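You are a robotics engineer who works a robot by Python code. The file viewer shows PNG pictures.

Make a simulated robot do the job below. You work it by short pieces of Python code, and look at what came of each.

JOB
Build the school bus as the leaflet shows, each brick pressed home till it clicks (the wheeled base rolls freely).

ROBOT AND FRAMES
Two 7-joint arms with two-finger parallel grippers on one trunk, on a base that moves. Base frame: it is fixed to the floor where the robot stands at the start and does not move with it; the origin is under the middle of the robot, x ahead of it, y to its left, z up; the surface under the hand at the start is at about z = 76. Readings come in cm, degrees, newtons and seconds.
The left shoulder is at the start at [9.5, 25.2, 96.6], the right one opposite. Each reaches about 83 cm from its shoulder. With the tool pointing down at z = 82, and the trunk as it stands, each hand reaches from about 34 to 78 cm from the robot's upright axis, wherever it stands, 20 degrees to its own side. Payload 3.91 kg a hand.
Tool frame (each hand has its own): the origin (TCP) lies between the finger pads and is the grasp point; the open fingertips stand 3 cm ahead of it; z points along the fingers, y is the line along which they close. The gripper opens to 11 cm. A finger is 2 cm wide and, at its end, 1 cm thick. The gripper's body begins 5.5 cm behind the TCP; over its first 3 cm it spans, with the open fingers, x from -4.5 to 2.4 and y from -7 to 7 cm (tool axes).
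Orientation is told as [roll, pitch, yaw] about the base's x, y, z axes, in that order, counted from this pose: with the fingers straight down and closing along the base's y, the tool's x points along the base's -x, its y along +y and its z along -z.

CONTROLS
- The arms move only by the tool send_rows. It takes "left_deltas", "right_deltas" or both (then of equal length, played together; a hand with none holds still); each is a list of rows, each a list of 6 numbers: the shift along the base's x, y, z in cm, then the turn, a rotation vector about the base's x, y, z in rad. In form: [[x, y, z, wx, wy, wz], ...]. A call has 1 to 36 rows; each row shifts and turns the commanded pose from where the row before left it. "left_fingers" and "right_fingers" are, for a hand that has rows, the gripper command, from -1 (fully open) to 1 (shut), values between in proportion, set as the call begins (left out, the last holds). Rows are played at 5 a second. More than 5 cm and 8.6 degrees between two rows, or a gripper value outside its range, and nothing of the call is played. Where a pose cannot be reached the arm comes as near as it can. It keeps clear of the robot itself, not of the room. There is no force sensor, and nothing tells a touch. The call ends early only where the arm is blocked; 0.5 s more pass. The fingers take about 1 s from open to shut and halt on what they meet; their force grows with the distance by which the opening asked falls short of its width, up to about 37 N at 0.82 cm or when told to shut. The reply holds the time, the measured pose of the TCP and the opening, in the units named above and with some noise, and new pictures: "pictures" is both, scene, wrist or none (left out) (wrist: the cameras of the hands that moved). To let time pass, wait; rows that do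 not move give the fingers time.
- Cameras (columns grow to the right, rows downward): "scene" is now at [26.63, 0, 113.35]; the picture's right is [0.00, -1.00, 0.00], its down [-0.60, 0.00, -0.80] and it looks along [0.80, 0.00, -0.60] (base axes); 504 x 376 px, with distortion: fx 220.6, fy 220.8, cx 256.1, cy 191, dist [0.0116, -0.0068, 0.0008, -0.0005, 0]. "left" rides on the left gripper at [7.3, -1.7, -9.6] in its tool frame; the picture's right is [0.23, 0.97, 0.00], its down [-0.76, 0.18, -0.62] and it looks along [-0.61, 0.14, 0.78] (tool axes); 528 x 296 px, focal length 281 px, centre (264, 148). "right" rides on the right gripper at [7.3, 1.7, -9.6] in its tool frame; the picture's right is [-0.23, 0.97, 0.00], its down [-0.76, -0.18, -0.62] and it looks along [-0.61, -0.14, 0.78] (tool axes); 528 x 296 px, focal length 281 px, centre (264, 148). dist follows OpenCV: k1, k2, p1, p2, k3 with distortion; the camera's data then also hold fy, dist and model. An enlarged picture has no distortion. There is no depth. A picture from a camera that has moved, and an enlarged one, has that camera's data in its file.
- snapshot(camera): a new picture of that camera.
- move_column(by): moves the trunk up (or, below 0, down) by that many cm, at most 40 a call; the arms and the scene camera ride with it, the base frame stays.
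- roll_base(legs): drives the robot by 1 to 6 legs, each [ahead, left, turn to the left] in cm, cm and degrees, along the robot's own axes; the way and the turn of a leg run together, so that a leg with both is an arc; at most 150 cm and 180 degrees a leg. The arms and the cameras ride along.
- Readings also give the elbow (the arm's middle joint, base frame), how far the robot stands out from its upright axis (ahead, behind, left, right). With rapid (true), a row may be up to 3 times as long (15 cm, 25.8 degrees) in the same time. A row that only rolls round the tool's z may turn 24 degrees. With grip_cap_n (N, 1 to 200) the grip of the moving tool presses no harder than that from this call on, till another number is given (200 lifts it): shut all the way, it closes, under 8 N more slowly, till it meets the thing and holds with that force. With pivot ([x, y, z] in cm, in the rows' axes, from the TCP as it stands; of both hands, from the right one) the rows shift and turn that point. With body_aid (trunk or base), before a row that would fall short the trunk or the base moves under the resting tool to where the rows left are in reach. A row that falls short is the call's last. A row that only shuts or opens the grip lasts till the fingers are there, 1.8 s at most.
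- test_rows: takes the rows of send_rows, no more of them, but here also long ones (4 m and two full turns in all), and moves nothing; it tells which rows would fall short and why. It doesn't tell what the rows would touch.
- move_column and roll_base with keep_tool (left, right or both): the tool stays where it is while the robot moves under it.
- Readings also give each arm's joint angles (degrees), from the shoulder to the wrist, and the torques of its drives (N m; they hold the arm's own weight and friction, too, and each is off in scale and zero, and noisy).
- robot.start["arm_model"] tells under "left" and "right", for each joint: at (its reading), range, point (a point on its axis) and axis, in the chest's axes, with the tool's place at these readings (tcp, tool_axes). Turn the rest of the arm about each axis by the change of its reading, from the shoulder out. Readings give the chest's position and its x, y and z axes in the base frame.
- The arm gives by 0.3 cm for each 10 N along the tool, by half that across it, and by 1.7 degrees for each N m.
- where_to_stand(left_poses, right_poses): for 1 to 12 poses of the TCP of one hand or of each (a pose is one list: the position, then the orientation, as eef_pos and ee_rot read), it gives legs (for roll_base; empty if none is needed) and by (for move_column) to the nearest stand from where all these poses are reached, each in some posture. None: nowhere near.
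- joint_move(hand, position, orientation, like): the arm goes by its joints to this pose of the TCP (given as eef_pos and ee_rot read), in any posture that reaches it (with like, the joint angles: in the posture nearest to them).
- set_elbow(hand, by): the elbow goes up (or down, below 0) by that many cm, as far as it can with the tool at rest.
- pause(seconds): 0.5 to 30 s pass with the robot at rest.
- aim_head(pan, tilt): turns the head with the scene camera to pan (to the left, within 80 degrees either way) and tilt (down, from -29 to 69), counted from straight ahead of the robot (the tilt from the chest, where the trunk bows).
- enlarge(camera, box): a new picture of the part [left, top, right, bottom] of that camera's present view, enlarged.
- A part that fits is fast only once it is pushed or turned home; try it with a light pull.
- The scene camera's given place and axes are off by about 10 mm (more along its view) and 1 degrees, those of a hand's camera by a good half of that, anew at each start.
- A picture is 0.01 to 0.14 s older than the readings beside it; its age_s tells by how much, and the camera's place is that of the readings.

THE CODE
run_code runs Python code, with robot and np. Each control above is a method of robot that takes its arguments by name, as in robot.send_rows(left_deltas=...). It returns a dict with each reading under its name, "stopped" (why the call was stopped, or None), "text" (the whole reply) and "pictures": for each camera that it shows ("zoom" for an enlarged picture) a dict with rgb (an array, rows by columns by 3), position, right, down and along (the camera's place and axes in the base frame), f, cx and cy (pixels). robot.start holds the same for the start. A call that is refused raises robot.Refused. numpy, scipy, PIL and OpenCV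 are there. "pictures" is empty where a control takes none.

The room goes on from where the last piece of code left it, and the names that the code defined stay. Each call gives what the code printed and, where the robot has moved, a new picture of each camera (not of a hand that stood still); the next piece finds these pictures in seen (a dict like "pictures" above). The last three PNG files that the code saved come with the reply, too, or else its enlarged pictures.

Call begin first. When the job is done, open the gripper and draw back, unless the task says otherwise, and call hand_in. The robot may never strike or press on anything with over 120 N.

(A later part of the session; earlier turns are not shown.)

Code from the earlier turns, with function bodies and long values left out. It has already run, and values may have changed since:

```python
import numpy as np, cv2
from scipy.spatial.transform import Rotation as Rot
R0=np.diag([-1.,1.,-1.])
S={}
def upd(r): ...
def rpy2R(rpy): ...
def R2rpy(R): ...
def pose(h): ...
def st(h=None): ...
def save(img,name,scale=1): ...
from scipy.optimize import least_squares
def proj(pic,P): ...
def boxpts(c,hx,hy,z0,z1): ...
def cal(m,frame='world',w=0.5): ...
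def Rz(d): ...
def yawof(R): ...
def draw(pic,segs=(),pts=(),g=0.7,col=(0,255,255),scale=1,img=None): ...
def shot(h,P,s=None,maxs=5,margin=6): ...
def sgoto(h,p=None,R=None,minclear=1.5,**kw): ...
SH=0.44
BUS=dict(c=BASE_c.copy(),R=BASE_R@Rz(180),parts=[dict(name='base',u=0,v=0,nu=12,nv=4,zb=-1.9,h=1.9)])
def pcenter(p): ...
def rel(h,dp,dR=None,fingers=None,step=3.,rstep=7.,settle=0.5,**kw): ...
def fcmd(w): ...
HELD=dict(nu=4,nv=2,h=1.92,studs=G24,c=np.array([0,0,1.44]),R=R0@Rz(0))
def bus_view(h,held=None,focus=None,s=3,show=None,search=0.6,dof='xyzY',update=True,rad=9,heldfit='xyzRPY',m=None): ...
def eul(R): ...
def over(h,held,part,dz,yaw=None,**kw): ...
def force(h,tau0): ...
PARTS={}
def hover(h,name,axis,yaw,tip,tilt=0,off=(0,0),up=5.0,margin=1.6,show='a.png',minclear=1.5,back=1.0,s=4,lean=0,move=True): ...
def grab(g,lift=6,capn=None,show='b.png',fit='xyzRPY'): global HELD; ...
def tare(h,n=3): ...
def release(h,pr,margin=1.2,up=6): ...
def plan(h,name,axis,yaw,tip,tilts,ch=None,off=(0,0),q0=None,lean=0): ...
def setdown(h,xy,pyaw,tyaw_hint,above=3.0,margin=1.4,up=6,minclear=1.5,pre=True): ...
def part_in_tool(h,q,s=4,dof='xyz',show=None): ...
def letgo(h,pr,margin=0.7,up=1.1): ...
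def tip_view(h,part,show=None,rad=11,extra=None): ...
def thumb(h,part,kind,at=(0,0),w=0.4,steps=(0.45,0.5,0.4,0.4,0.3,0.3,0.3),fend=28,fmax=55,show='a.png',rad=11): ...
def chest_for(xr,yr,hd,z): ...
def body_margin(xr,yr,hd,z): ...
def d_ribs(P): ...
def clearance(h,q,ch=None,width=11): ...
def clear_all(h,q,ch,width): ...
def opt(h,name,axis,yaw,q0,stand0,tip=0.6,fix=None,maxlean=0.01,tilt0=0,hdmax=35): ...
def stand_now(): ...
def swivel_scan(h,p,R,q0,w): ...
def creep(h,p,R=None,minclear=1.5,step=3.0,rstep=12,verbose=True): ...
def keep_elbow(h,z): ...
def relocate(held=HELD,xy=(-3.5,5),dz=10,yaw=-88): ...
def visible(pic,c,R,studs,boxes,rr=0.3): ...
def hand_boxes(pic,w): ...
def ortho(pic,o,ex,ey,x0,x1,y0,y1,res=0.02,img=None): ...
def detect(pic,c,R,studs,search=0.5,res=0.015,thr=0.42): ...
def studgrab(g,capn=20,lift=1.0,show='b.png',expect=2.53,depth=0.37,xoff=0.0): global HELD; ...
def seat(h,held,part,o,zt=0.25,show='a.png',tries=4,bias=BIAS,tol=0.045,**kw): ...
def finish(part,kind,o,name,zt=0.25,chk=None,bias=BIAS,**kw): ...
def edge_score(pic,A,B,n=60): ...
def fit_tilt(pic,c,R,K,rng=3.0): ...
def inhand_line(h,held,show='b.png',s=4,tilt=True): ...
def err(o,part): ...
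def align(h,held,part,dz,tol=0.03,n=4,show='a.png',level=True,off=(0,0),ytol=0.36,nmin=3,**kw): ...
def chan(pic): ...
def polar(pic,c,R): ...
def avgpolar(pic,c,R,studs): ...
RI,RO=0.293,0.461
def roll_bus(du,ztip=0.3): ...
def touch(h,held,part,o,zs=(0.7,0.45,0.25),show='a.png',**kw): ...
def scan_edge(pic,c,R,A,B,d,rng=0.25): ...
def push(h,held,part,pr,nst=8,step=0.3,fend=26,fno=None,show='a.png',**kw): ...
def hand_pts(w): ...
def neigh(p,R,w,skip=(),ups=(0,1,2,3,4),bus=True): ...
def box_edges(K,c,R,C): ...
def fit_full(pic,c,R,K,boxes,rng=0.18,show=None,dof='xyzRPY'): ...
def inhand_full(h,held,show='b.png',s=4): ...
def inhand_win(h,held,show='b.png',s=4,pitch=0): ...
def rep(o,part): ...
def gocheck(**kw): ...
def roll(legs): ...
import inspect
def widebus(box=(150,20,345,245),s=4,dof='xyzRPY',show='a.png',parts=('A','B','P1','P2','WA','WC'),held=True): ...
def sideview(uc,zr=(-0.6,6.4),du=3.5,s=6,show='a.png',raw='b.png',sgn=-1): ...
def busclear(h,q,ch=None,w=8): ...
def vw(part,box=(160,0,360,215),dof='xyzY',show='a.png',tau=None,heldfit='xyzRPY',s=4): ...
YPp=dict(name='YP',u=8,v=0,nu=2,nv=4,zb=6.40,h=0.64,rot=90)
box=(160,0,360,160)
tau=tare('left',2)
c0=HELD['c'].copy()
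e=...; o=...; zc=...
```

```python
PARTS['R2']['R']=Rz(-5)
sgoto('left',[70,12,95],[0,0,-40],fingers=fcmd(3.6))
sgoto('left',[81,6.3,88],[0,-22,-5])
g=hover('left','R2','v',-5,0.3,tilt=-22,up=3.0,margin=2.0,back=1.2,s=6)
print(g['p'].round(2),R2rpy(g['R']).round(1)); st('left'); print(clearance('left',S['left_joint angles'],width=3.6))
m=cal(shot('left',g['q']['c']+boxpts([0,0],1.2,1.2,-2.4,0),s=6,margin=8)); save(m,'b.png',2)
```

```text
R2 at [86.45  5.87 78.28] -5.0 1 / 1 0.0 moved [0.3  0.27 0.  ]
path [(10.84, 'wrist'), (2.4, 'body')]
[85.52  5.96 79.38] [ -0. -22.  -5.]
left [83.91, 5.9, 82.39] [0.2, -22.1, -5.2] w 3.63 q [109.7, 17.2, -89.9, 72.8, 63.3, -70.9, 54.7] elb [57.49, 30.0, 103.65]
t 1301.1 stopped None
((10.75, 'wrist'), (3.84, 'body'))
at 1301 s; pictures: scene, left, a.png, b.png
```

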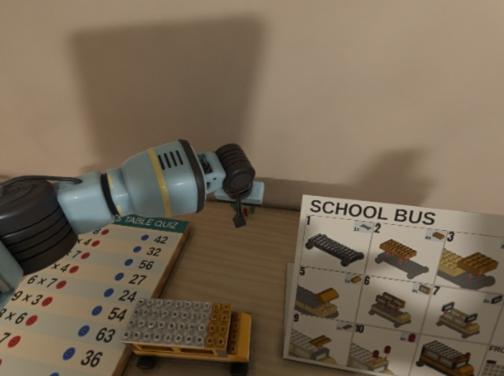

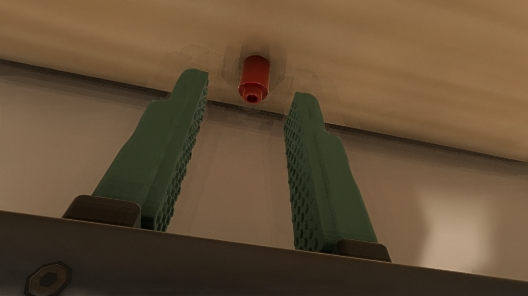

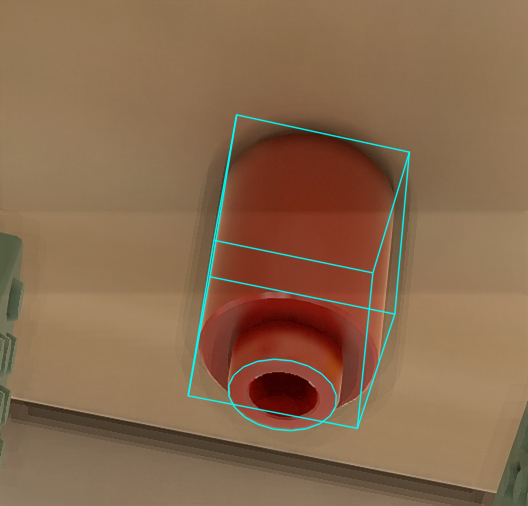

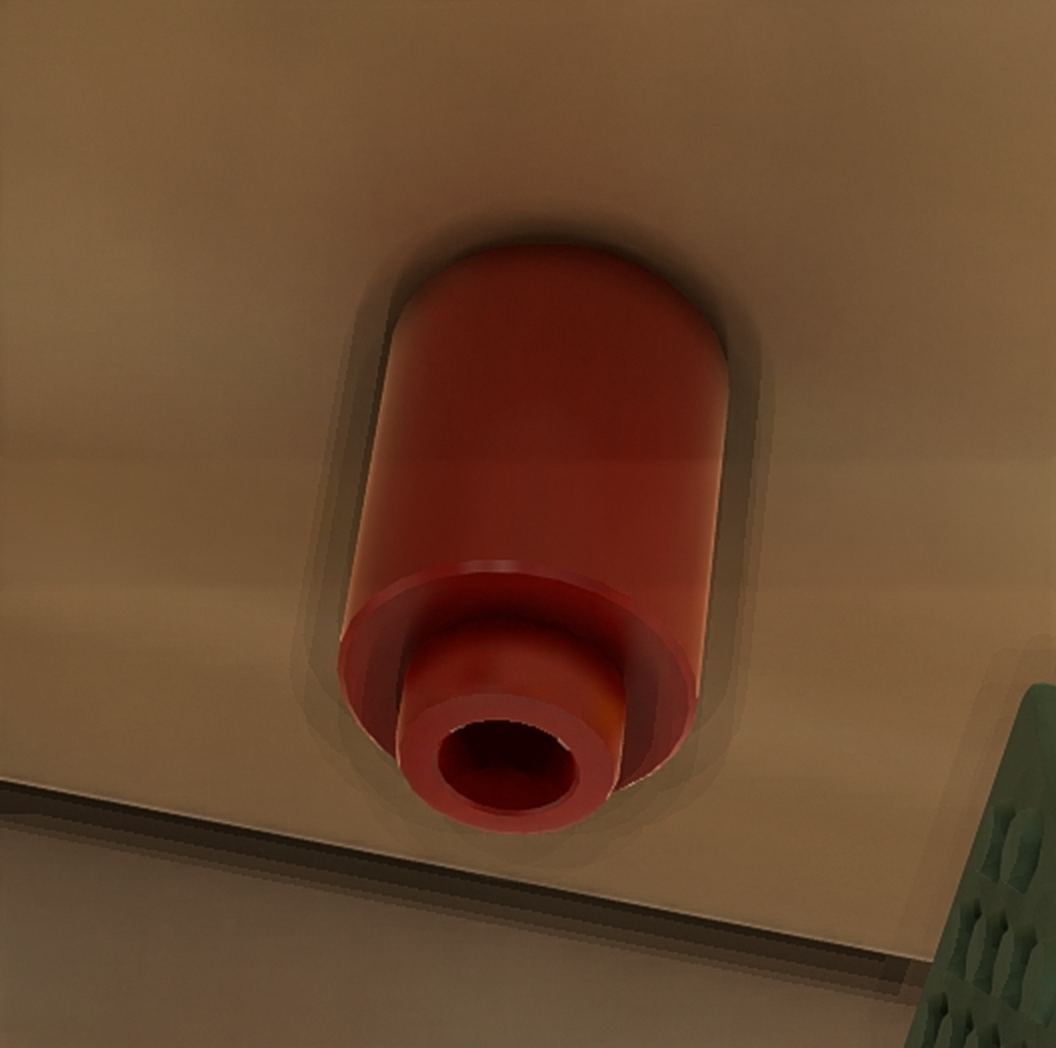

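```python
g['p'][0]-=0.12; g['q']['c'][0]-=0.12
grab(g,lift=3,capn=15,show=None,fit=None)
print(HELD['c'].round(2),eul(R0@HELD['R']).round(1))
p_,R_=pose('left'); P=p_+(HELD['c']+boxpts([0,0],1.2,1.2,-2.4,0)@HELD['R'].T)@R_.T
t=cal(shot('left',P,s=6,margin=8),'tool')
def cylsegs(c,R,r=0.78,h=1.92):
    th=np.linspace(0,2*np.pi,49); C=np.c_[np.cos(th),np.sin(th),0*th]
    return [c+(C*rr+[0,0,z])@R.T for rr,z in((RO,0),(r,-SH),(r,-SH-h))]
save(draw(t,cylsegs(HELD['c'],HELD['R'])),'a.png',1.5)
```

```text
grip 1.48 expected 1.56
[-0.46  0.    1.37] [ 0. 22.  0.]
at 1306 s; pictures: scene, left, a.png
```

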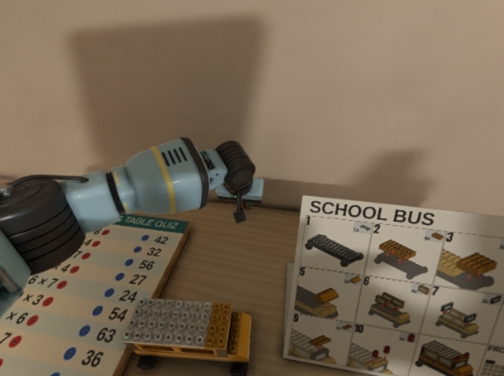

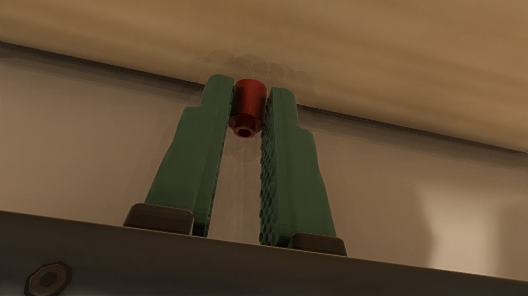

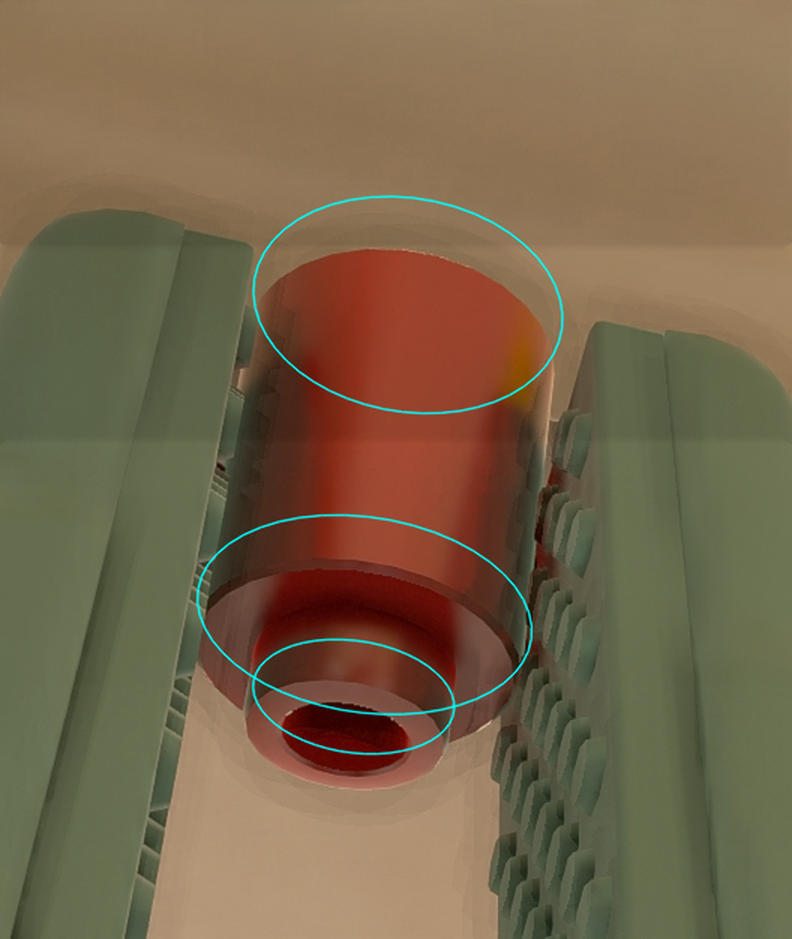

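```python
sgoto('left',[80,7,85],[0,-22,-5])
p_=np.r_[72,12,79.38]; print(neigh(p_-[0.9,0,0],rpy2R([0,-22,-5]),3.6,skip=('R2',)))
setdown('left',[73,12],-5,-5,above=2.5,margin=1.6,up=5)
PARTS['R2']['c'][0]+=0.3
sgoto('left',[73,13,87],[0,0,-90],fingers=fcmd(3.8),grip_cap_n=200)
PARTS['R2']['R']=Rz(-90)
g=hover('left','R2','v',-90,0.75,up=2.5,margin=2.2,back=0.3,s=6)
print(g['p'].round(2))
```

```text
{'bus WF': 0.45, 'bus WB': 0.47, 'bus WA': 0.73, 'bus WR': 1.44, 'bus YP': 2.0}
setdown F [ 1.8 -0.8  0.4]
R2 at [73.19 11.82 78.28] -90.0 1 / 1 0.0 moved [-0.11 -0.18  0.  ]
path [(13.53, 'wrist'), (9.5, 'body')]
[73.19 11.82 79.67]
at 1317 s; pictures: scene, left, a.png
```

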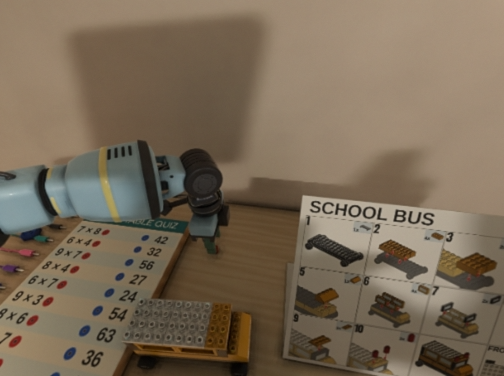

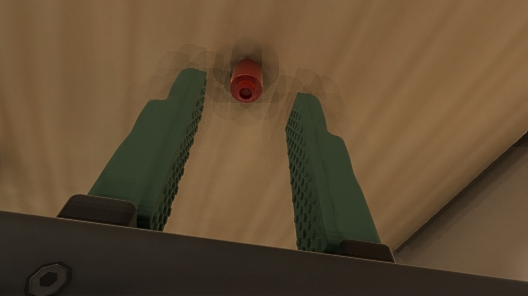

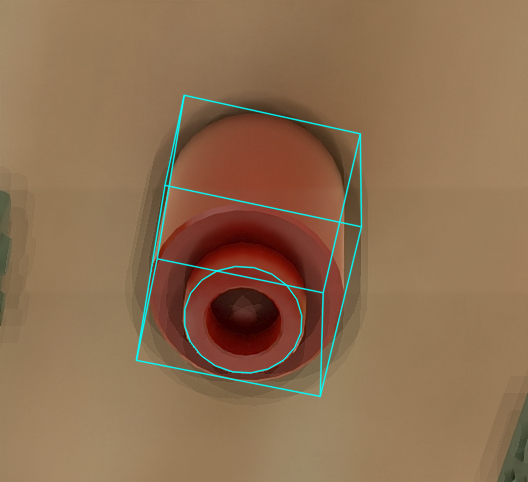

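```python
grab(g,lift=3,capn=25,show=None,fit=None)
print(HELD['c'].round(2),eul(R0@HELD['R']).round(1))
def cylfit(pic,c,R,dof='xyzP',r=0.78,free=(),show='b.png',rng=0.2,boxes=()):
    # edges: stud outer rim (far half), stud hole rim, body top rim (far side), bottom rim (near side), side silhouettes
    if '_C' not in pic: edge_score(pic,c,c+[1,0,0])
    Cimg=pic['_C']; sc=pic['f']/np.linalg.norm(c-pic['position']); sh=dict(r=r,h=1.92,ro=RO,ri=RI)
    def model(c,R,sh):
        v=R.T@(pic['position']-c); a0=np.arctan2(v[1],v[0]); d=np.hypot(*v[:2]); out=[]
        for nm,rr,z,angs in(('so',sh['ro'],0,np.r_[100:261:10]),('so',sh['ro'],0,np.r_[-60:61:15]),('si',sh['ri'],0,np.r_[0:360:15]),('bot',sh['r'],-SH-sh['h'],np.r_[-56:57:7])):
            for a in a0+np.radians(angs): out.append((nm,[rr*np.cos(a),rr*np.sin(a),z],[-np.sin(a),np.cos(a),0]))
        P=c+np.array([o[1] for o in out])@R.T; T=np.array([o[2] for o in out])@R.T
        return [o[0] for o in out],P,T
    sel=['xyzRPY'.index(k) for k in dof]
    for it in range(4):
        nm,P,T=model(c,R,sh); uv=proj(pic,P); t=proj(pic,P+T*0.01)-uv; t/=np.linalg.norm(t,axis=1)[:,None]; nr=np.c_[-t[:,1],t[:,0]]
        if it==0:
            d=detect(pic,c,R,np.zeros((1,3)),0.5,thr=0.3)
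            if len(d[0]):
                du=d[1][0]-proj(pic,c[None])[0]; z_=(c-pic['position'])@pic['along']; c=c+(du[0]*pic['right']+du[1]*pic['down'])*z_/pic['f']
                nm,P,T=model(c,R,sh); uv=proj(pic,P)
        r_=np.array([(rng if (it==0 and n=='bot') else 0.05) for n in nm])*sc; offs=np.linspace(-1,1,81)[:,None]*r_[None]
        f=lambda U:cv2.remap(Cimg,(U[...,0]-.5).astype(np.float32),(U[...,1]-.5).astype(np.float32),cv2.INTER_LINEAR)
        G=0
        for s_ in(-2,-1,0,1,2):
            U=uv[None]+offs[...,None]*nr[None]+s_*t[None]; G=G+f(U+nr[None])-f(U-nr[None])
        G=np.linalg.norm(G,axis=2)/5; k=(G*np.exp(-.5*(offs/r_)**2)).argmax(0); ok=(G[k,np.arange(len(k))]>0.06)&(k>0)&(k<80)
        D=(uv*nr).sum(1)+offs[k,np.arange(len(k))]
        def ap(x):
            y=np.zeros(6); y[sel]=x[:len(sel)]; s2=dict(sh)
            for j,kk in enumerate(free): s2[kk]=sh[kk]+x[len(sel)+j]
            return c+y[:3],Rot.from_rotvec(y[3:]).as_matrix()@R,s2
        def res(x):
            _,P2,_=model(*ap(x)); return np.r_[(((proj(pic,P2)*nr).sum(1)-D)/sc)[ok],x*1e-3]
        s=least_squares(res,np.zeros(len(sel)+len(free)),loss='cauchy',f_scale=0.05 if it==0 else 0.008); c,R,sh=ap(s.x)
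    e=s.fun[:ok.sum()]; nm=np.array(nm)[ok]
    if show: save(draw(pic,cylsegs(c,R,sh['r'],sh['h'])),show,1.5)
    return c,R,dict({k:round(float(v),3) for k,v in sh.items()},**{n:(int((np.abs(e[nm==n])<0.012).sum()),int((nm==n).sum()),round(float(np.median(e[nm==n])),4)) for n in set(nm)})
def redshot():
    p_,R_=pose('left'); P=p_+(HELD['c']+boxpts([0,0],1.2,1.2,-2.4,0)@HELD['R'].T)@R_.T
    return cal(shot('left',P,s=6,margin=8),'tool')
t=redshot()
for dof,free in(('xyzP',()),('xy',('r','ro','ri','h')),('xyP',('r','ro','ri')),('xyz',('r',))):
    c_,R_,i_=cylfit(t,HELD['c'],HELD['R'],dof=dof,free=free,show='b.png' if dof=='xyzP' else None); print(dof,c_.round(3),eul(R0@R_).round(2),i_)
save(t,'a.png',1.5)
```

```text
grip 1.46 expected 1.56
[0.   0.   1.39] [0. 0. 0.]
xyzP [0.246 0.007 1.373] [ 0.  -6.3  0. ] {'r': 0.78, 'h': 1.92, 'ro': 0.461, 'ri': 0.293, np.str_('so'): (14, 25, -0.0061), np.str_('bot'): (16, 17, -0.0003), np.str_('si'): (7, 17, 0.0251)}
xy [ 0.158 -0.002  1.501] [0. 0. 0.] {'r': 0.769, 'h': 1.484, 'ro': 0.494, 'ri': 0.275, np.str_('so'): (19, 24, -0.0001), np.str_('bot'): (17, 17, -0.0002), np.str_('si'): (15, 22, -0.0002)}
xyP [0.161 0.003 1.501] [ 0.   -5.42  0.  ] {'r': 0.773, 'h': 1.92, 'ro': 0.479, 'ri': 0.267, np.str_('so'): (18, 24, 0.0007), np.str_('bot'): (13, 17, 0.0), np.str_('si'): (12, 21, 0.0004)}
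xyz [0.012 0.049 1.688] [0. 0. 0.] {'r': 0.651, 'h': 1.92, 'ro': 0.461, 'ri': 0.293, np.str_('so'): (8, 22, -0.0048), np.str_('bot'): (11, 16, -0.0011), np.str_('si'): (12, 22, 0.0026)}
at 1321 s; pictures: scene, left, b.png, a.png
```

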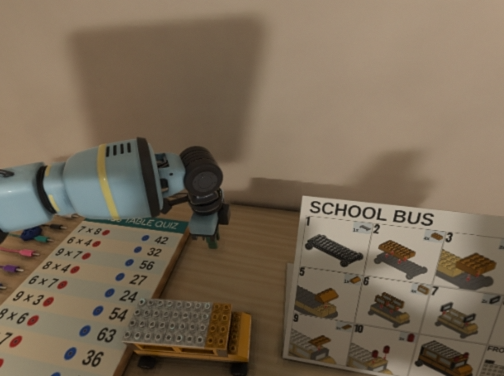

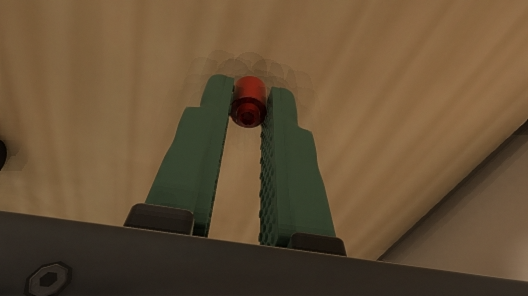

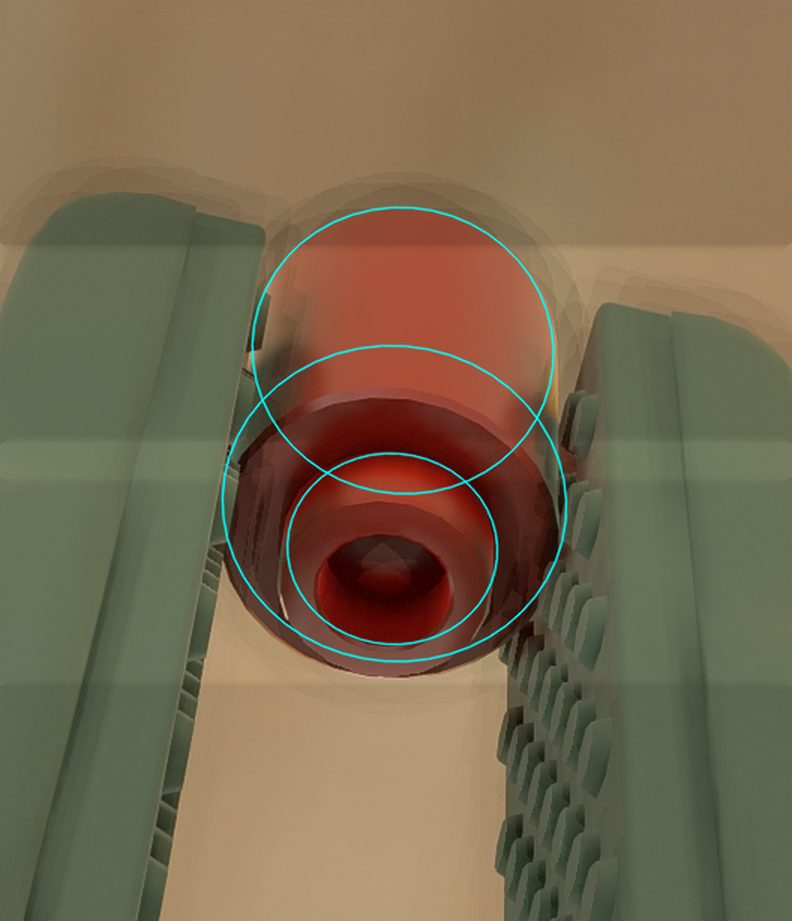

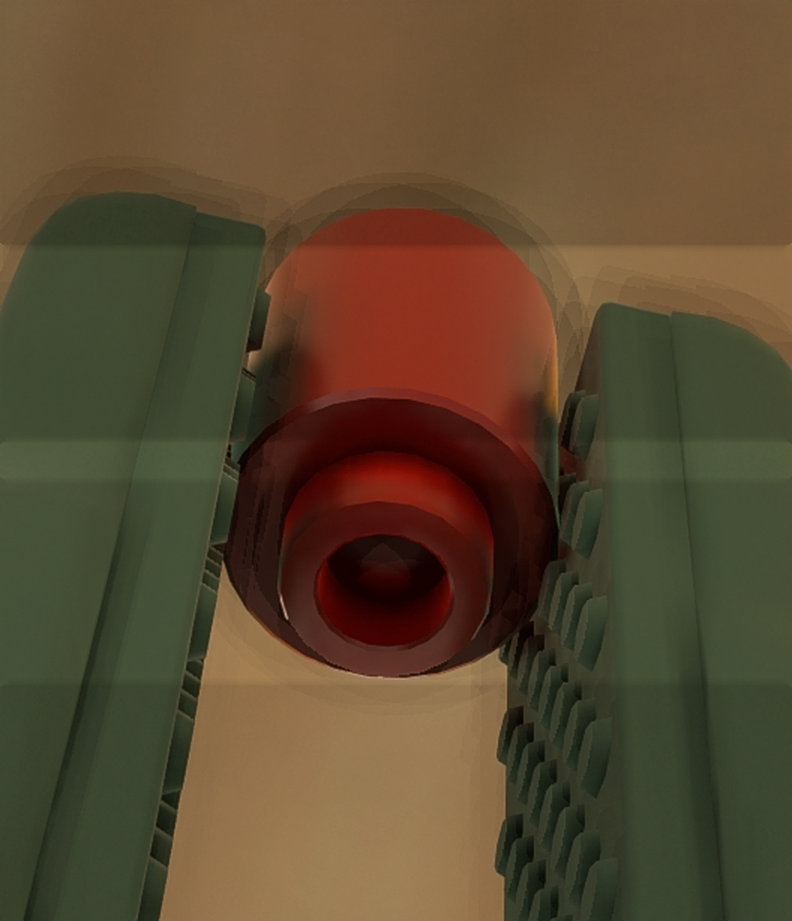

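```python
src=inspect.getsource(cylfit).replace("boxes=()):","boxes=(),uv0=None):").replace("d=detect(pic,c,R,np.zeros((1,3)),0.5,thr=0.3)","d=([],None) if uv0 is None else ([0],[np.array(uv0,float)])").replace("z_=(c-pic['position'])@pic['along']; c=c+(du[0]*pic['right']+du[1]*pic['down'])*z_/pic['f']","J=np.array([(proj(pic,(c+e_*.01)[None])[0]-proj(pic,c[None])[0])/.01 for e_ in np.eye(3)[:2]]).T; c=c+np.r_[np.linalg.solve(J,du),0]")
exec(src)
for dof,free in(('xyzP',()),('xy',('r','ro','ri','h')),('xyP',('r','ro','ri')),('xyz',('r',)),('xyz',())):
    c_,R_,i_=cylfit(t,HELD['c'],HELD['R'],dof=dof,free=free,show='b.png' if dof=='xyzP' else None,uv0=(385/1.5,590/1.5)); print(dof,c_.round(3),eul(R0@R_).round(2),{str(k):v for k,v in i_.items()})
```

```text
xyzP [0.033 0.01  1.368] [ 0.   -0.55  0.  ] {'r': 0.78, 'h': 1.92, 'ro': 0.461, 'ri': 0.293, 'so': (17, 25, 0.0014), 'bot': (17, 17, 0.0), 'si': (15, 24, -0.0043)}
xy [0.01  0.013 1.39 ] [0. 0. 0.] {'r': 0.789, 'h': 1.884, 'ro': 0.469, 'ri': 0.308, 'so': (14, 26, -0.0008), 'bot': (17, 17, -0.0001), 'si': (19, 24, 0.0006)}
xyP [0.009 0.012 1.39 ] [ 0.   -0.09  0.  ] {'r': 0.779, 'h': 1.92, 'ro': 0.468, 'ri': 0.308, 'so': (14, 26, -0.0006), 'bot': (17, 17, 0.0001), 'si': (19, 24, 0.0005)}
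xyz [0.068 0.002 1.311] [0. 0. 0.] {'r': 0.754, 'h': 1.92, 'ro': 0.461, 'ri': 0.293, 'so': (17, 24, -0.0014), 'bot': (16, 17, 0.0004), 'si': (15, 24, -0.0049)}
xyz [-0.024  0.015  1.459] [0. 0. 0.] {'r': 0.78, 'h': 1.92, 'ro': 0.461, 'ri': 0.293, 'so': (17, 25, -0.0038), 'bot': (17, 17, 0.0022), 'si': (15, 24, -0.0073)}
at 1321 s; pictures: b.png
```

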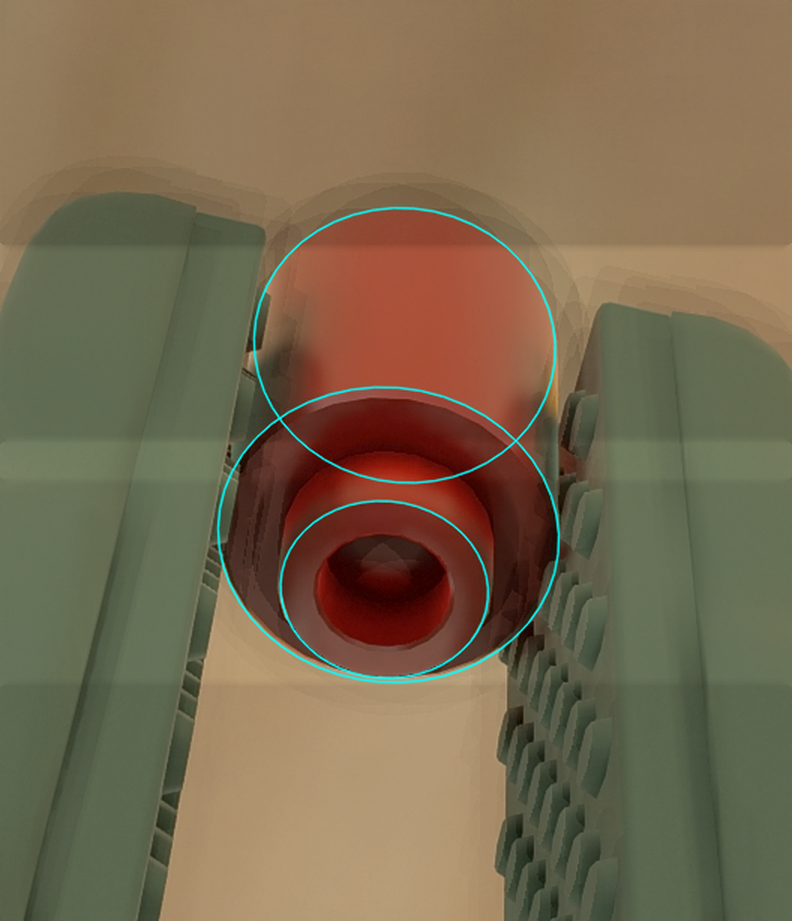

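```python
HELD['c']=np.array([0.01,0.01,1.39]); print(eul(R0@HELD['R']))
RA=dict(name='RA',u=9,v=3,nu=1,nv=1,zb=7.04,h=1.92); RB=dict(name='RB',u=9,v=0,nu=1,nv=1,zb=7.04,h=1.92)
sgoto('left',[72,10,94],[0,0,-90])
over('left',HELD,RA,3.0,yaw=-90); upd(robot.pause(seconds=0.5)); st('left')
o=bus_view('left',HELD,pcenter(RA),show=None,search=0.7,rad=9,heldfit=None); e,a=rep(o,RA)
kw=dict(rad=9,s=4,dof='xyzRPY',update=False,heldfit=None)
o=align('left',HELD,RA,0.85,tol=0.04,n=4,show='a.png',level=False,ytol=5,**kw)
```

```text
[0. 0. 0.]
left [56.17, 5.09, 92.86] [-0.2, 0.0, -90.3] w 1.45 q [124.1, 27.5, -90.1, 122.6, 94.3, -89.5, 4.7] elb [55.78, 36.04, 111.81]
t 1324.9 stopped None
err [0.289 0.166 2.777] rpy [-0.21 -0.1  -0.13] | bus [53.65 10.95 79.67] -90.14 8 / 8 0.0042 | held [0.01 0.01 1.39] 
err [0.291 0.17  2.78 ] rpy [-0.27 -0.12 -0.17] | bus [53.66 10.95 79.67] -90.1 8 / 8 0.0029 | held [0.01 0.01 1.39] 
err [ 0.043 -0.055  0.876] rpy [-0.22  0.28 -0.23] | bus [53.65 10.81 79.61] -90.05 7 / 7 0.004 | held [0.01 0.01 1.39] 
err [-0.08   0.044  0.904] rpy [ 0.04  0.16 -0.14] | bus [53.54 10.91 79.66] -90.18 8 / 8 0.0067 | held [0.01 0.01 1.39] 
err [0.039 0.046 0.883] rpy [-0.14  0.22 -0.21] | bus [53.65 10.92 79.59] -90.05 7 / 7 0.0049 | held [0.01 0.01 1.39]
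at 1329 s; pictures: scene, left, a.png
```

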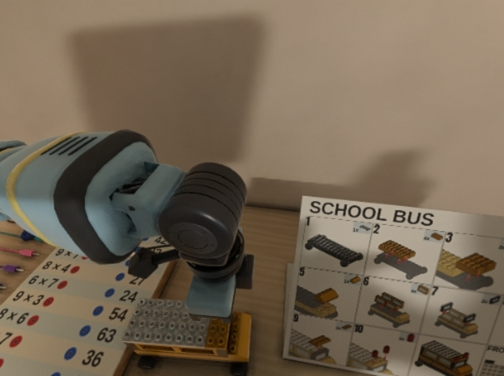

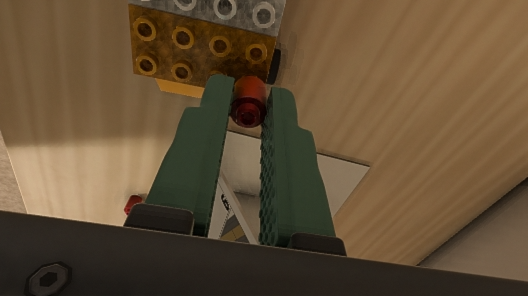

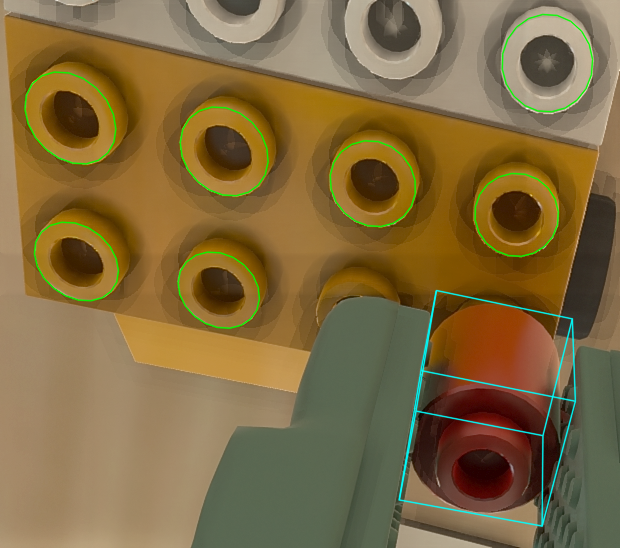

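```python
def redseat(part,o,e,zs=(0.3,0.12,-0.06,-0.24,-0.42),bias=np.zeros(2),tol=0.05):
    tau=tare('left',2); zc=e[2]
    for k in range(4):
        d=bias-e[:2]; d=d*(np.abs(d)>0.035)
        rel('left',o['R']@np.r_[d,0]+[0,0,0.58-zc]); zc=0.58
        o=bus_view('left',HELD,pcenter(part),show=None,search=0.35,**kw); print('pre',end=' '); e,a=rep(o,part); zc=e[2]
        if np.abs(e[:2]-bias).max()<tol: break
    for z in zs:
        rel('left',[0,0,z-zc]); zc=z
        o=bus_view('left',HELD,pcenter(part),show='a.png',search=0.35,**kw); F=force('left',tau); print('cmd',round(zc,2),'F',F.round(1),end=' '); e,a=rep(o,part)
        if e[2]>0.36 and zc<0.15: print('on top'); break
    return dict(zc=zc,e=e,tau=tau,o=o)
e,a=err(o,RA); BUS['c']=o['c'].copy()
pr=redseat(RA,o,e)
```

```text
pre err [-0.075 -0.062  0.606] rpy [ 0.16  0.21 -0.13] | bus [53.75 10.84 79.56] -90.2 8 / 8 0.0066 | held [0.01 0.01 1.39] 
pre err [ 0.028 -0.052  0.504] rpy [ 0.15  0.24 -0.14] | bus [53.61 10.87 79.68] -90.18 8 / 8 0.0072 | held [0.01 0.01 1.39] 
pre err [0.018 0.049 0.613] rpy [ 0.19  0.17 -0.12] | bus [53.63 10.85 79.55] -90.21 8 / 8 0.0067 | held [0.01 0.01 1.39] 
cmd 0.3 F [-1.6  0.3  1. ] err [0.056 0.003 0.328] rpy [ 0.23  0.14 -0.14] | bus [53.54 10.87 79.59] -90.15 8 / 8 0.008 | held [0.01 0.01 1.39] 
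cmd 0.12 F [-1.4  0.3  3.9] err [0.055 0.004 0.253] rpy [ 0.31  0.08 -0.12] | bus [53.68 10.83 79.59] -90.19 8 / 8 0.0072 | held [0.01 0.01 1.39] 
cmd -0.06 F [-1.1  0.3  4.4] err [0.053 0.006 0.073] rpy [ 0.28  0.16 -0.11] | bus [53.53 10.81 79.59] -90.13 8 / 8 0.0069 | held [0.01 0.01 1.39] 
cmd -0.24 F [-1.7  1.5  5.5] err [ 0.055  0.006 -0.014] rpy [ 0.34  0.07 -0.14] | bus [53.56 10.72 79.48] -90.11 8 / 8 0.0079 | held [0.01 0.01 1.39] 
cmd -0.42 F [-0.4 -0.5 10.6] err [ 0.055  0.008 -0.019] rpy [ 0.43  0.07 -0.16] | bus [53.56 10.72 79.48] -90.1 8 / 8 0.0076 | held [0.01 0.01 1.39]
at 1338 s; pictures: scene, left, a.png
```

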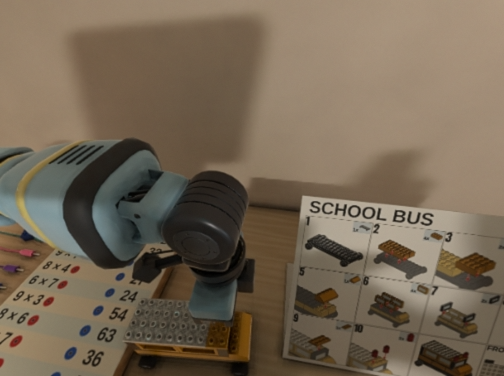

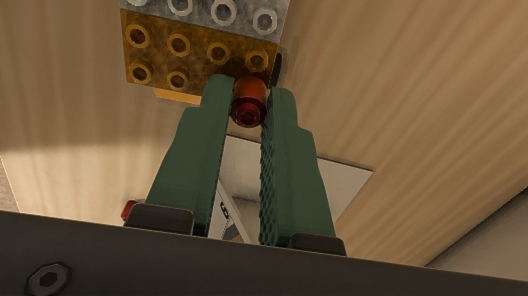

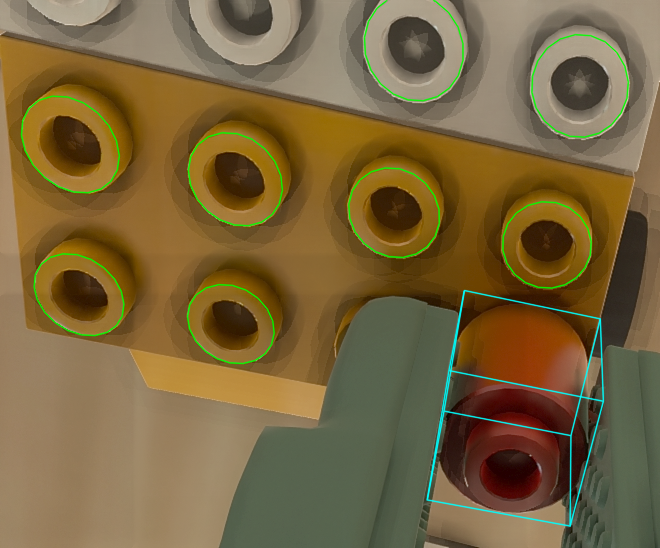

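```python
release('left',pr,margin=1.2,up=5)
BUS['parts'].append(RA); PARTS['R2']['placed']=True
sgoto('left',[60,12,98],[0,0,-85],fingers=fcmd(3.8),grip_cap_n=200)
roll([[-13.4,0,0]]); st('left'); print(stand_now())
for yw in(-90,-60,-30,0,90,180):
    PARTS['R1']['R']=Rz(yw)
    plan('left','R1','v',yw,0.75,[0,-10,10] if yw in(0,-90) else [0],q0=[110,-5,-100,90,80,-81,10])
```

```text
F [-0.2  0.5  1.6]
[4.41, -2.24, 0.1] None []
left [46.56, 11.99, 98.01] [-0.3, -0.2, -85.2] w 3.76 q [127.8, 39.4, -86.1, 120.0, 100.1, -94.4, -4.0] elb [39.18, 41.84, 113.87]
t 1343.6 stopped None
[4.41, -2.24, 0.1, 110.83]
R1 v 0 [ 45.6 -17.9  79.7] [  0.   0. -90.] [107. -13. -96.  75.  78. -84.  -0.] e 0.0 [(2.66, 'finger'), (34.62, 'body')]
R1 v -10 [ 45.6 -17.5  79.8] [  0. -10. -90.] [104.  -6. -93.  84.  75. -77.   1.] e 0.0 [(2.72, 'finger'), (34.76, 'body')]
R1 v 10 [ 45.6 -18.3  79.8] [  0.  10. -90.] [108. -21. -98.  65.  81. -92.  -3.] e 0.0 [(2.72, 'finger'), (34.45, 'body')]
R1 v 0 [ 45.6 -17.9  79.7] [  0.   0. -60.] [107. -13. -96.  75.  78. -84.  30.] e 0.0 [(2.82, 'body'), (34.12, 'body')]
R1 v 0 [ 45.6 -17.9  79.7] [  0.   0. -30.] [107. -13. -96.  75.  78. -84.  60.] e 0.0 [(3.79, 'finger'), (35.3, 'body')]
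R1 v 0 [ 45.6 -17.9  79.7] [0. 0. 0.] [107. -13. -96.  75.  78. -84.  90.] e 0.0 [(4.48, 'finger'), (36.65, 'wrist')]
R1 v -10 [ 45.1 -17.9  79.8] [  0. -10.   0.] [106. -13. -97.  82.  68. -86.  97.] e 0.0 [(4.52, 'finger'), (38.59, 'body')]
R1 v 10 [ 46.  -17.9  79.8] [ 0. 10.  0.] [106. -14. -94.  67.  88. -86.  81.] e 0.0 [(3.6, 'body'), (32.93, 'wrist')]
R1 v 0 [ 45.6 -17.9  79.7] [ 0.  0. 90.] [  89.  -14.  -75.   75.   54. -102.  172.] e 0.0 [(2.66, 'finger'), (34.79, 'body')]
R1 v 0 [ 45.6 -17.9  79.7] [  0.   0. 180.] [107. -13. -96.  75.  79. -84. -90.] e 0.0 [(2.07, 'cam'), (31.37, 'cam')]
at 1344 s; pictures: scene, right, left
```

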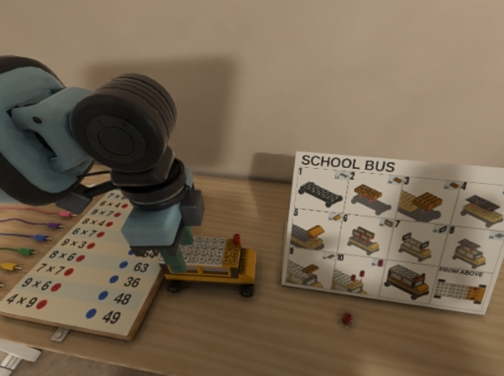

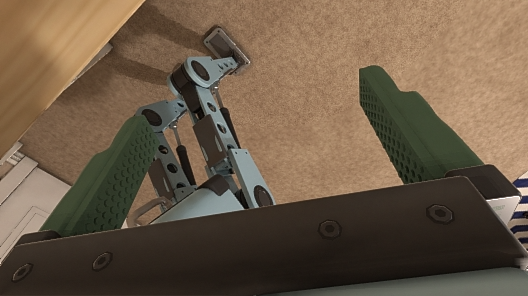

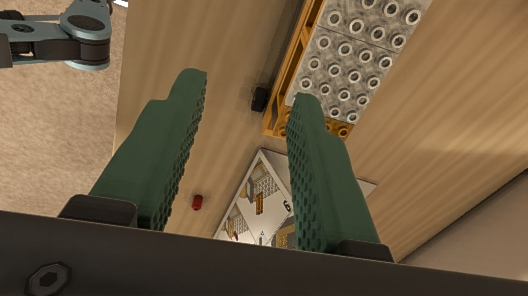

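```python
PARTS['R1']['R']=Rz(-15)
sgoto('left',[44,-5,95],[0,0,-40]); sgoto('left',[44.5,-17.5,88],[0,0,-15])
g=hover('left','R1','v',-15,0.75,up=2.5,margin=2.2,back=0.3,s=6)
print(g['p'].round(2)); st('left'); print(busclear('left',S['left_joint angles'],None,3.8),clearance('left',S['left_joint angles'],width=3.8))
```

```text
R1 at [ 46.03 -17.89  78.28] -15.0 1 / 1 0.0 moved [0.45 0.   0.  ]
path [(3.81, 'finger'), (35.98, 'body')]
[ 46.03 -17.89  79.67]
left [45.48, -17.63, 82.42] [0.0, 0.0, -15.2] w 3.76 q [116.2, -13.2, -100.9, 78.0, 88.5, -79.5, 76.3] elb [43.26, 12.96, 107.09]
t 1348.6 stopped None
(10.7, 'fore') ((5.58, 'finger'), (36.65, 'body'))
at 1349 s; pictures: scene, left, a.png
```

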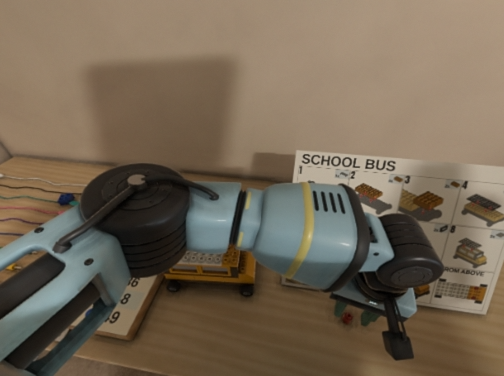

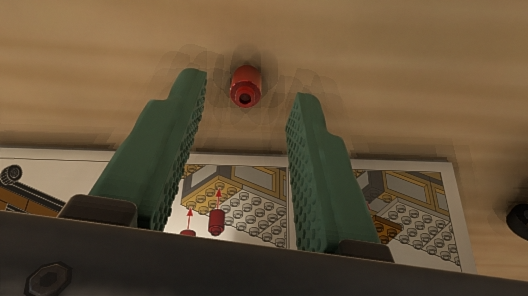

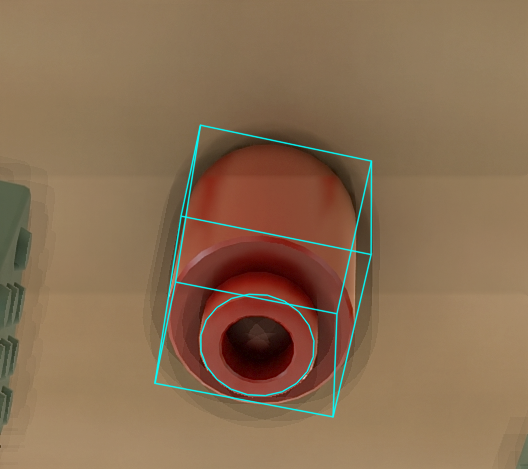

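```python
grab(g,lift=4,capn=25,show=None,fit=None)
print(HELD['c'].round(2))
t=redshot(); save(t,'a.png',1.5)
d=detect(t,HELD['c'],HELD['R'],np.zeros((1,3)),0.4,thr=0.3); print(d)
for dof,free in(('xyzP',()),('xyP',('r','ro','ri')),('xyz',())):
    c_,R_,i_=cylfit(t,HELD['c'],HELD['R'],dof=dof,free=free,show='b.png' if dof=='xyzP' else None,uv0=d[1][0] if len(d[0]) else None); print(dof,c_.round(3),eul(R0@R_).round(2),{str(k):v for k,v in i_.items()})
```

```text
grip 1.44 expected 1.56
[0.   0.   1.39]
(array([0]), array([[260.3156582 , 389.93307287]]), array([0.3586045], dtype=float32))
xyzP [0.184 0.008 1.163] [-0.   -0.92  0.  ] {'r': 0.78, 'h': 1.92, 'ro': 0.461, 'ri': 0.293, 'so': (15, 25, 0.0039), 'bot': (17, 17, 0.0002), 'si': (11, 24, -0.0098)}
xyP [0.034 0.023 1.39 ] [0.   0.19 0.  ] {'r': 0.79, 'h': 1.92, 'ro': 0.474, 'ri': 0.314, 'so': (15, 26, -0.0009), 'bot': (17, 17, 0.0001), 'si': (21, 24, -0.0005)}
xyz [0.082 0.015 1.326] [0. 0. 0.] {'r': 0.78, 'h': 1.92, 'ro': 0.461, 'ri': 0.293, 'so': (18, 25, -0.0036), 'bot': (17, 17, 0.0026), 'si': (12, 24, -0.0118)}
at 1353 s; pictures: scene, left, a.png, b.png
```

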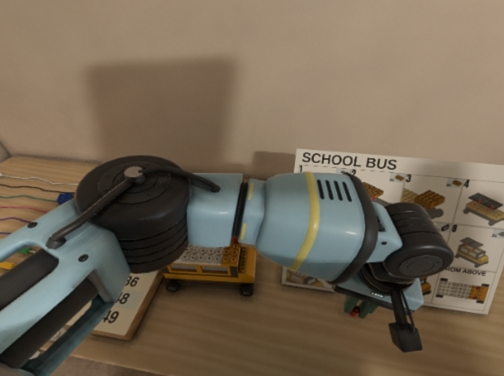

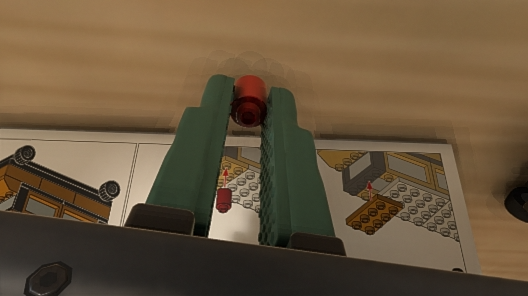

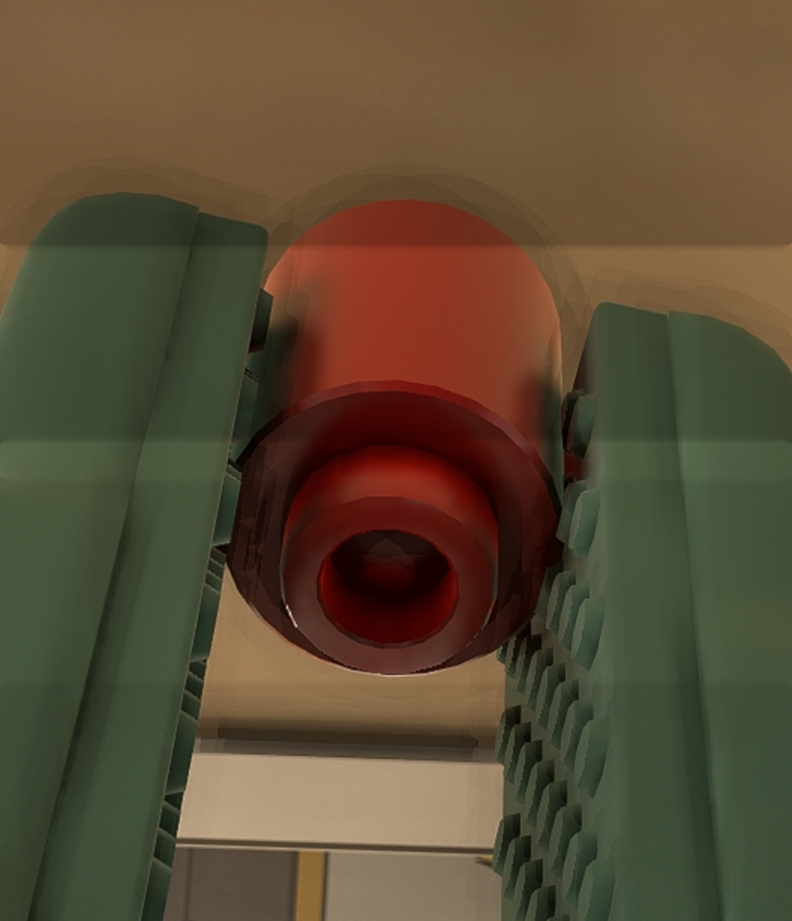

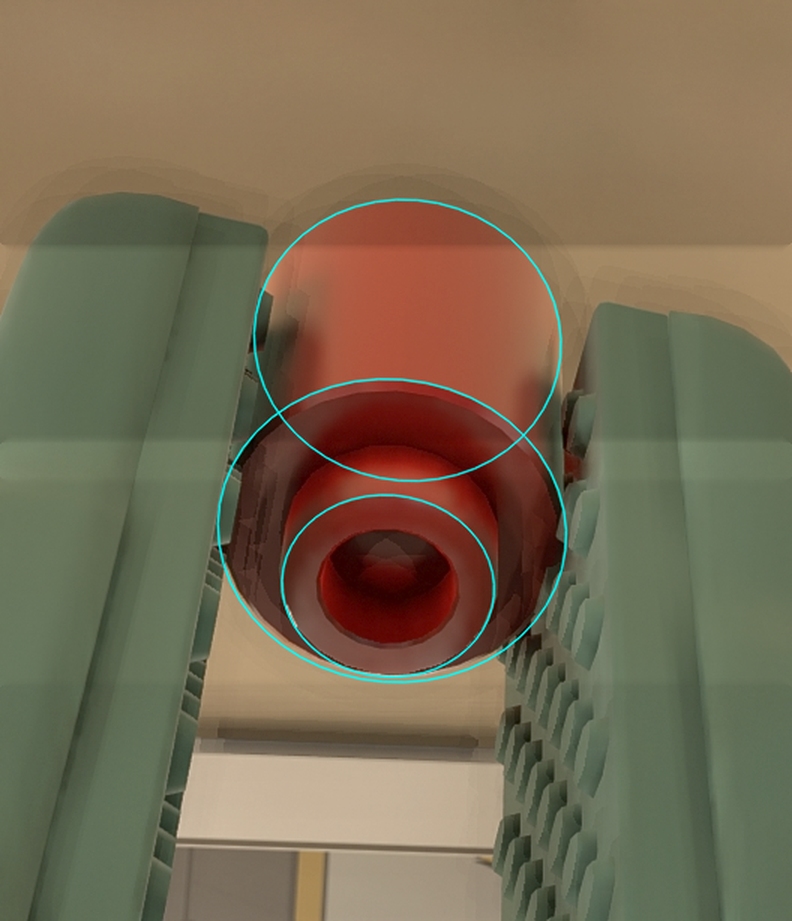

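```python
HELD['c']=np.array([0.125,0.005,1.25])
sgoto('left',[44.5,-15,92],[0,0,-20]); sgoto('left',[46,-3,95],[0,0,-60])
sgoto('left',[51.2,5.5,95],[0,0,-90])
over('left',HELD,RB,2.8,yaw=-90); upd(robot.pause(seconds=0.5)); st('left')
o=bus_view('left',HELD,pcenter(RB),show=None,search=0.7,rad=9,heldfit=None); e,a=rep(o,RB)
o=align('left',HELD,RB,0.85,tol=0.05,n=3,show='a.png',level=False,ytol=5,off=(0.05,0),**kw)
```

```text
left [51.01, 5.18, 92.68] [0.1, -0.2, -90.4] w 1.44 q [124.6, 26.0, -90.4, 106.4, 94.0, -90.2, -10.1] elb [43.13, 34.83, 111.28]
t 1358.3 stopped None
err [-0.004 -0.122  2.775] rpy [ 0.09 -0.18 -0.17] | bus [53.63 10.92 79.65] -90.21 10 / 10 0.0079 | held [0.12 0.   1.25] 
err [-0.004 -0.124  2.763] rpy [ 0.22 -0.32 -0.16] | bus [53.61 10.94 79.67] -90.22 10 / 10 0.0057 | held [0.12 0.   1.25] 
err [0.098 0.044 0.625] rpy [ 0.18 -0.22 -0.08] | bus [53.66 10.84 79.65] -90.29 10 / 10 0.0134 | held [0.13 0.   1.25] 
err [-0.056  0.085  0.888] rpy [ 0.14 -0.25 -0.08] | bus [53.64 10.89 79.77] -90.33 10 / 10 0.0077 | held [0.12 0.01 1.25]
at 1362 s; pictures: scene, left, a.png
```

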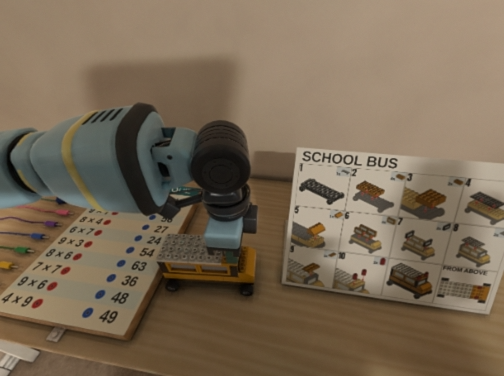

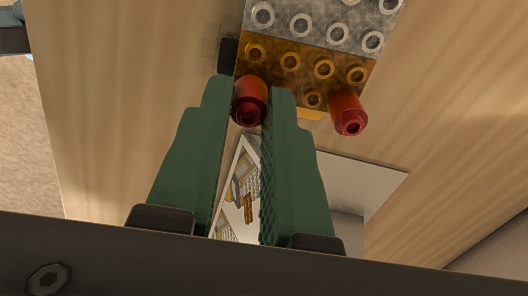

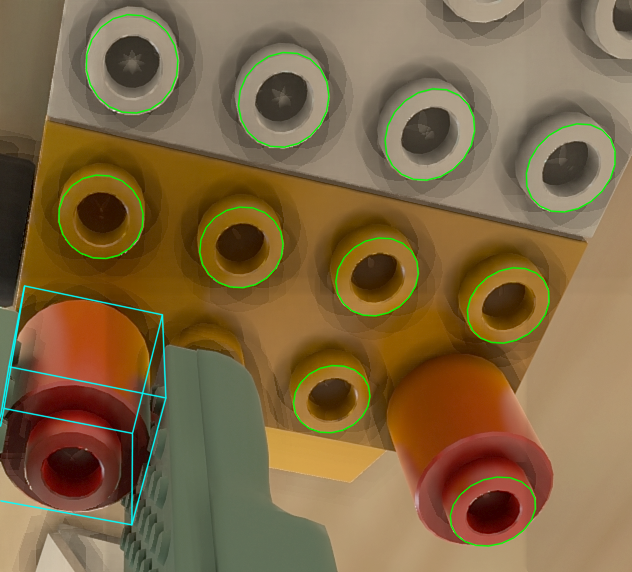

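```python
e,a=err(o,RB); BUS['c']=o['c'].copy()
pr=redseat(RB,o,e,bias=np.array([0.04,0.0]))
```

```text
pre err [ 0.115 -0.061  0.624] rpy [ 0.19 -0.22 -0.07] | bus [53.62 10.81 79.66] -90.32 10 / 10 0.0143 | held [0.12 0.01 1.25] 
pre err [0.01  0.03  0.516] rpy [ 0.22 -0.16 -0.04] | bus [53.57 10.92 79.71] -90.37 10 / 10 0.0123 | held [0.12 0.   1.25] 
cmd 0.3 F [-0.4  0.1 -0.5] err [-0.     0.093  0.376] rpy [ 0.19 -0.15 -0.04] | bus [53.6  10.83 79.7 ] -90.37 9 / 10 0.0086 | held [0.13 0.01 1.25] 
cmd 0.12 F [ 0.9 -0.5  1.8] err [-0.001  0.1    0.358] rpy [ 0.13 -0.19 -0.03] | bus [53.61 10.83 79.7 ] -90.37 10 / 10 0.0132 | held [0.13 0.01 1.25] 
cmd -0.06 F [ 2.  -0.5  6. ] err [0.001 0.096 0.348] rpy [ 0.43 -0.25  0.01] | bus [53.64 10.82 79.7 ] -90.32 10 / 10 0.0151 | held [0.12 0.01 1.25] 
cmd -0.24 F [ 1.9 -0.4 11.1] err [0.001 0.093 0.35 ] rpy [ 0.45 -0.34  0.02] | bus [53.64 10.87 79.71] -90.38 10 / 10 0.0135 | held [0.12 0.   1.25] 
cmd -0.42 F [ 1.8 -0.5 13.1] err [0.001 0.091 0.346] rpy [ 0.51 -0.36  0.03] | bus [53.62 10.81 79.7 ] -90.34 10 / 10 0.0154 | held [0.13 0.01 1.25]
at 1369 s; pictures: scene, left, a.png
```

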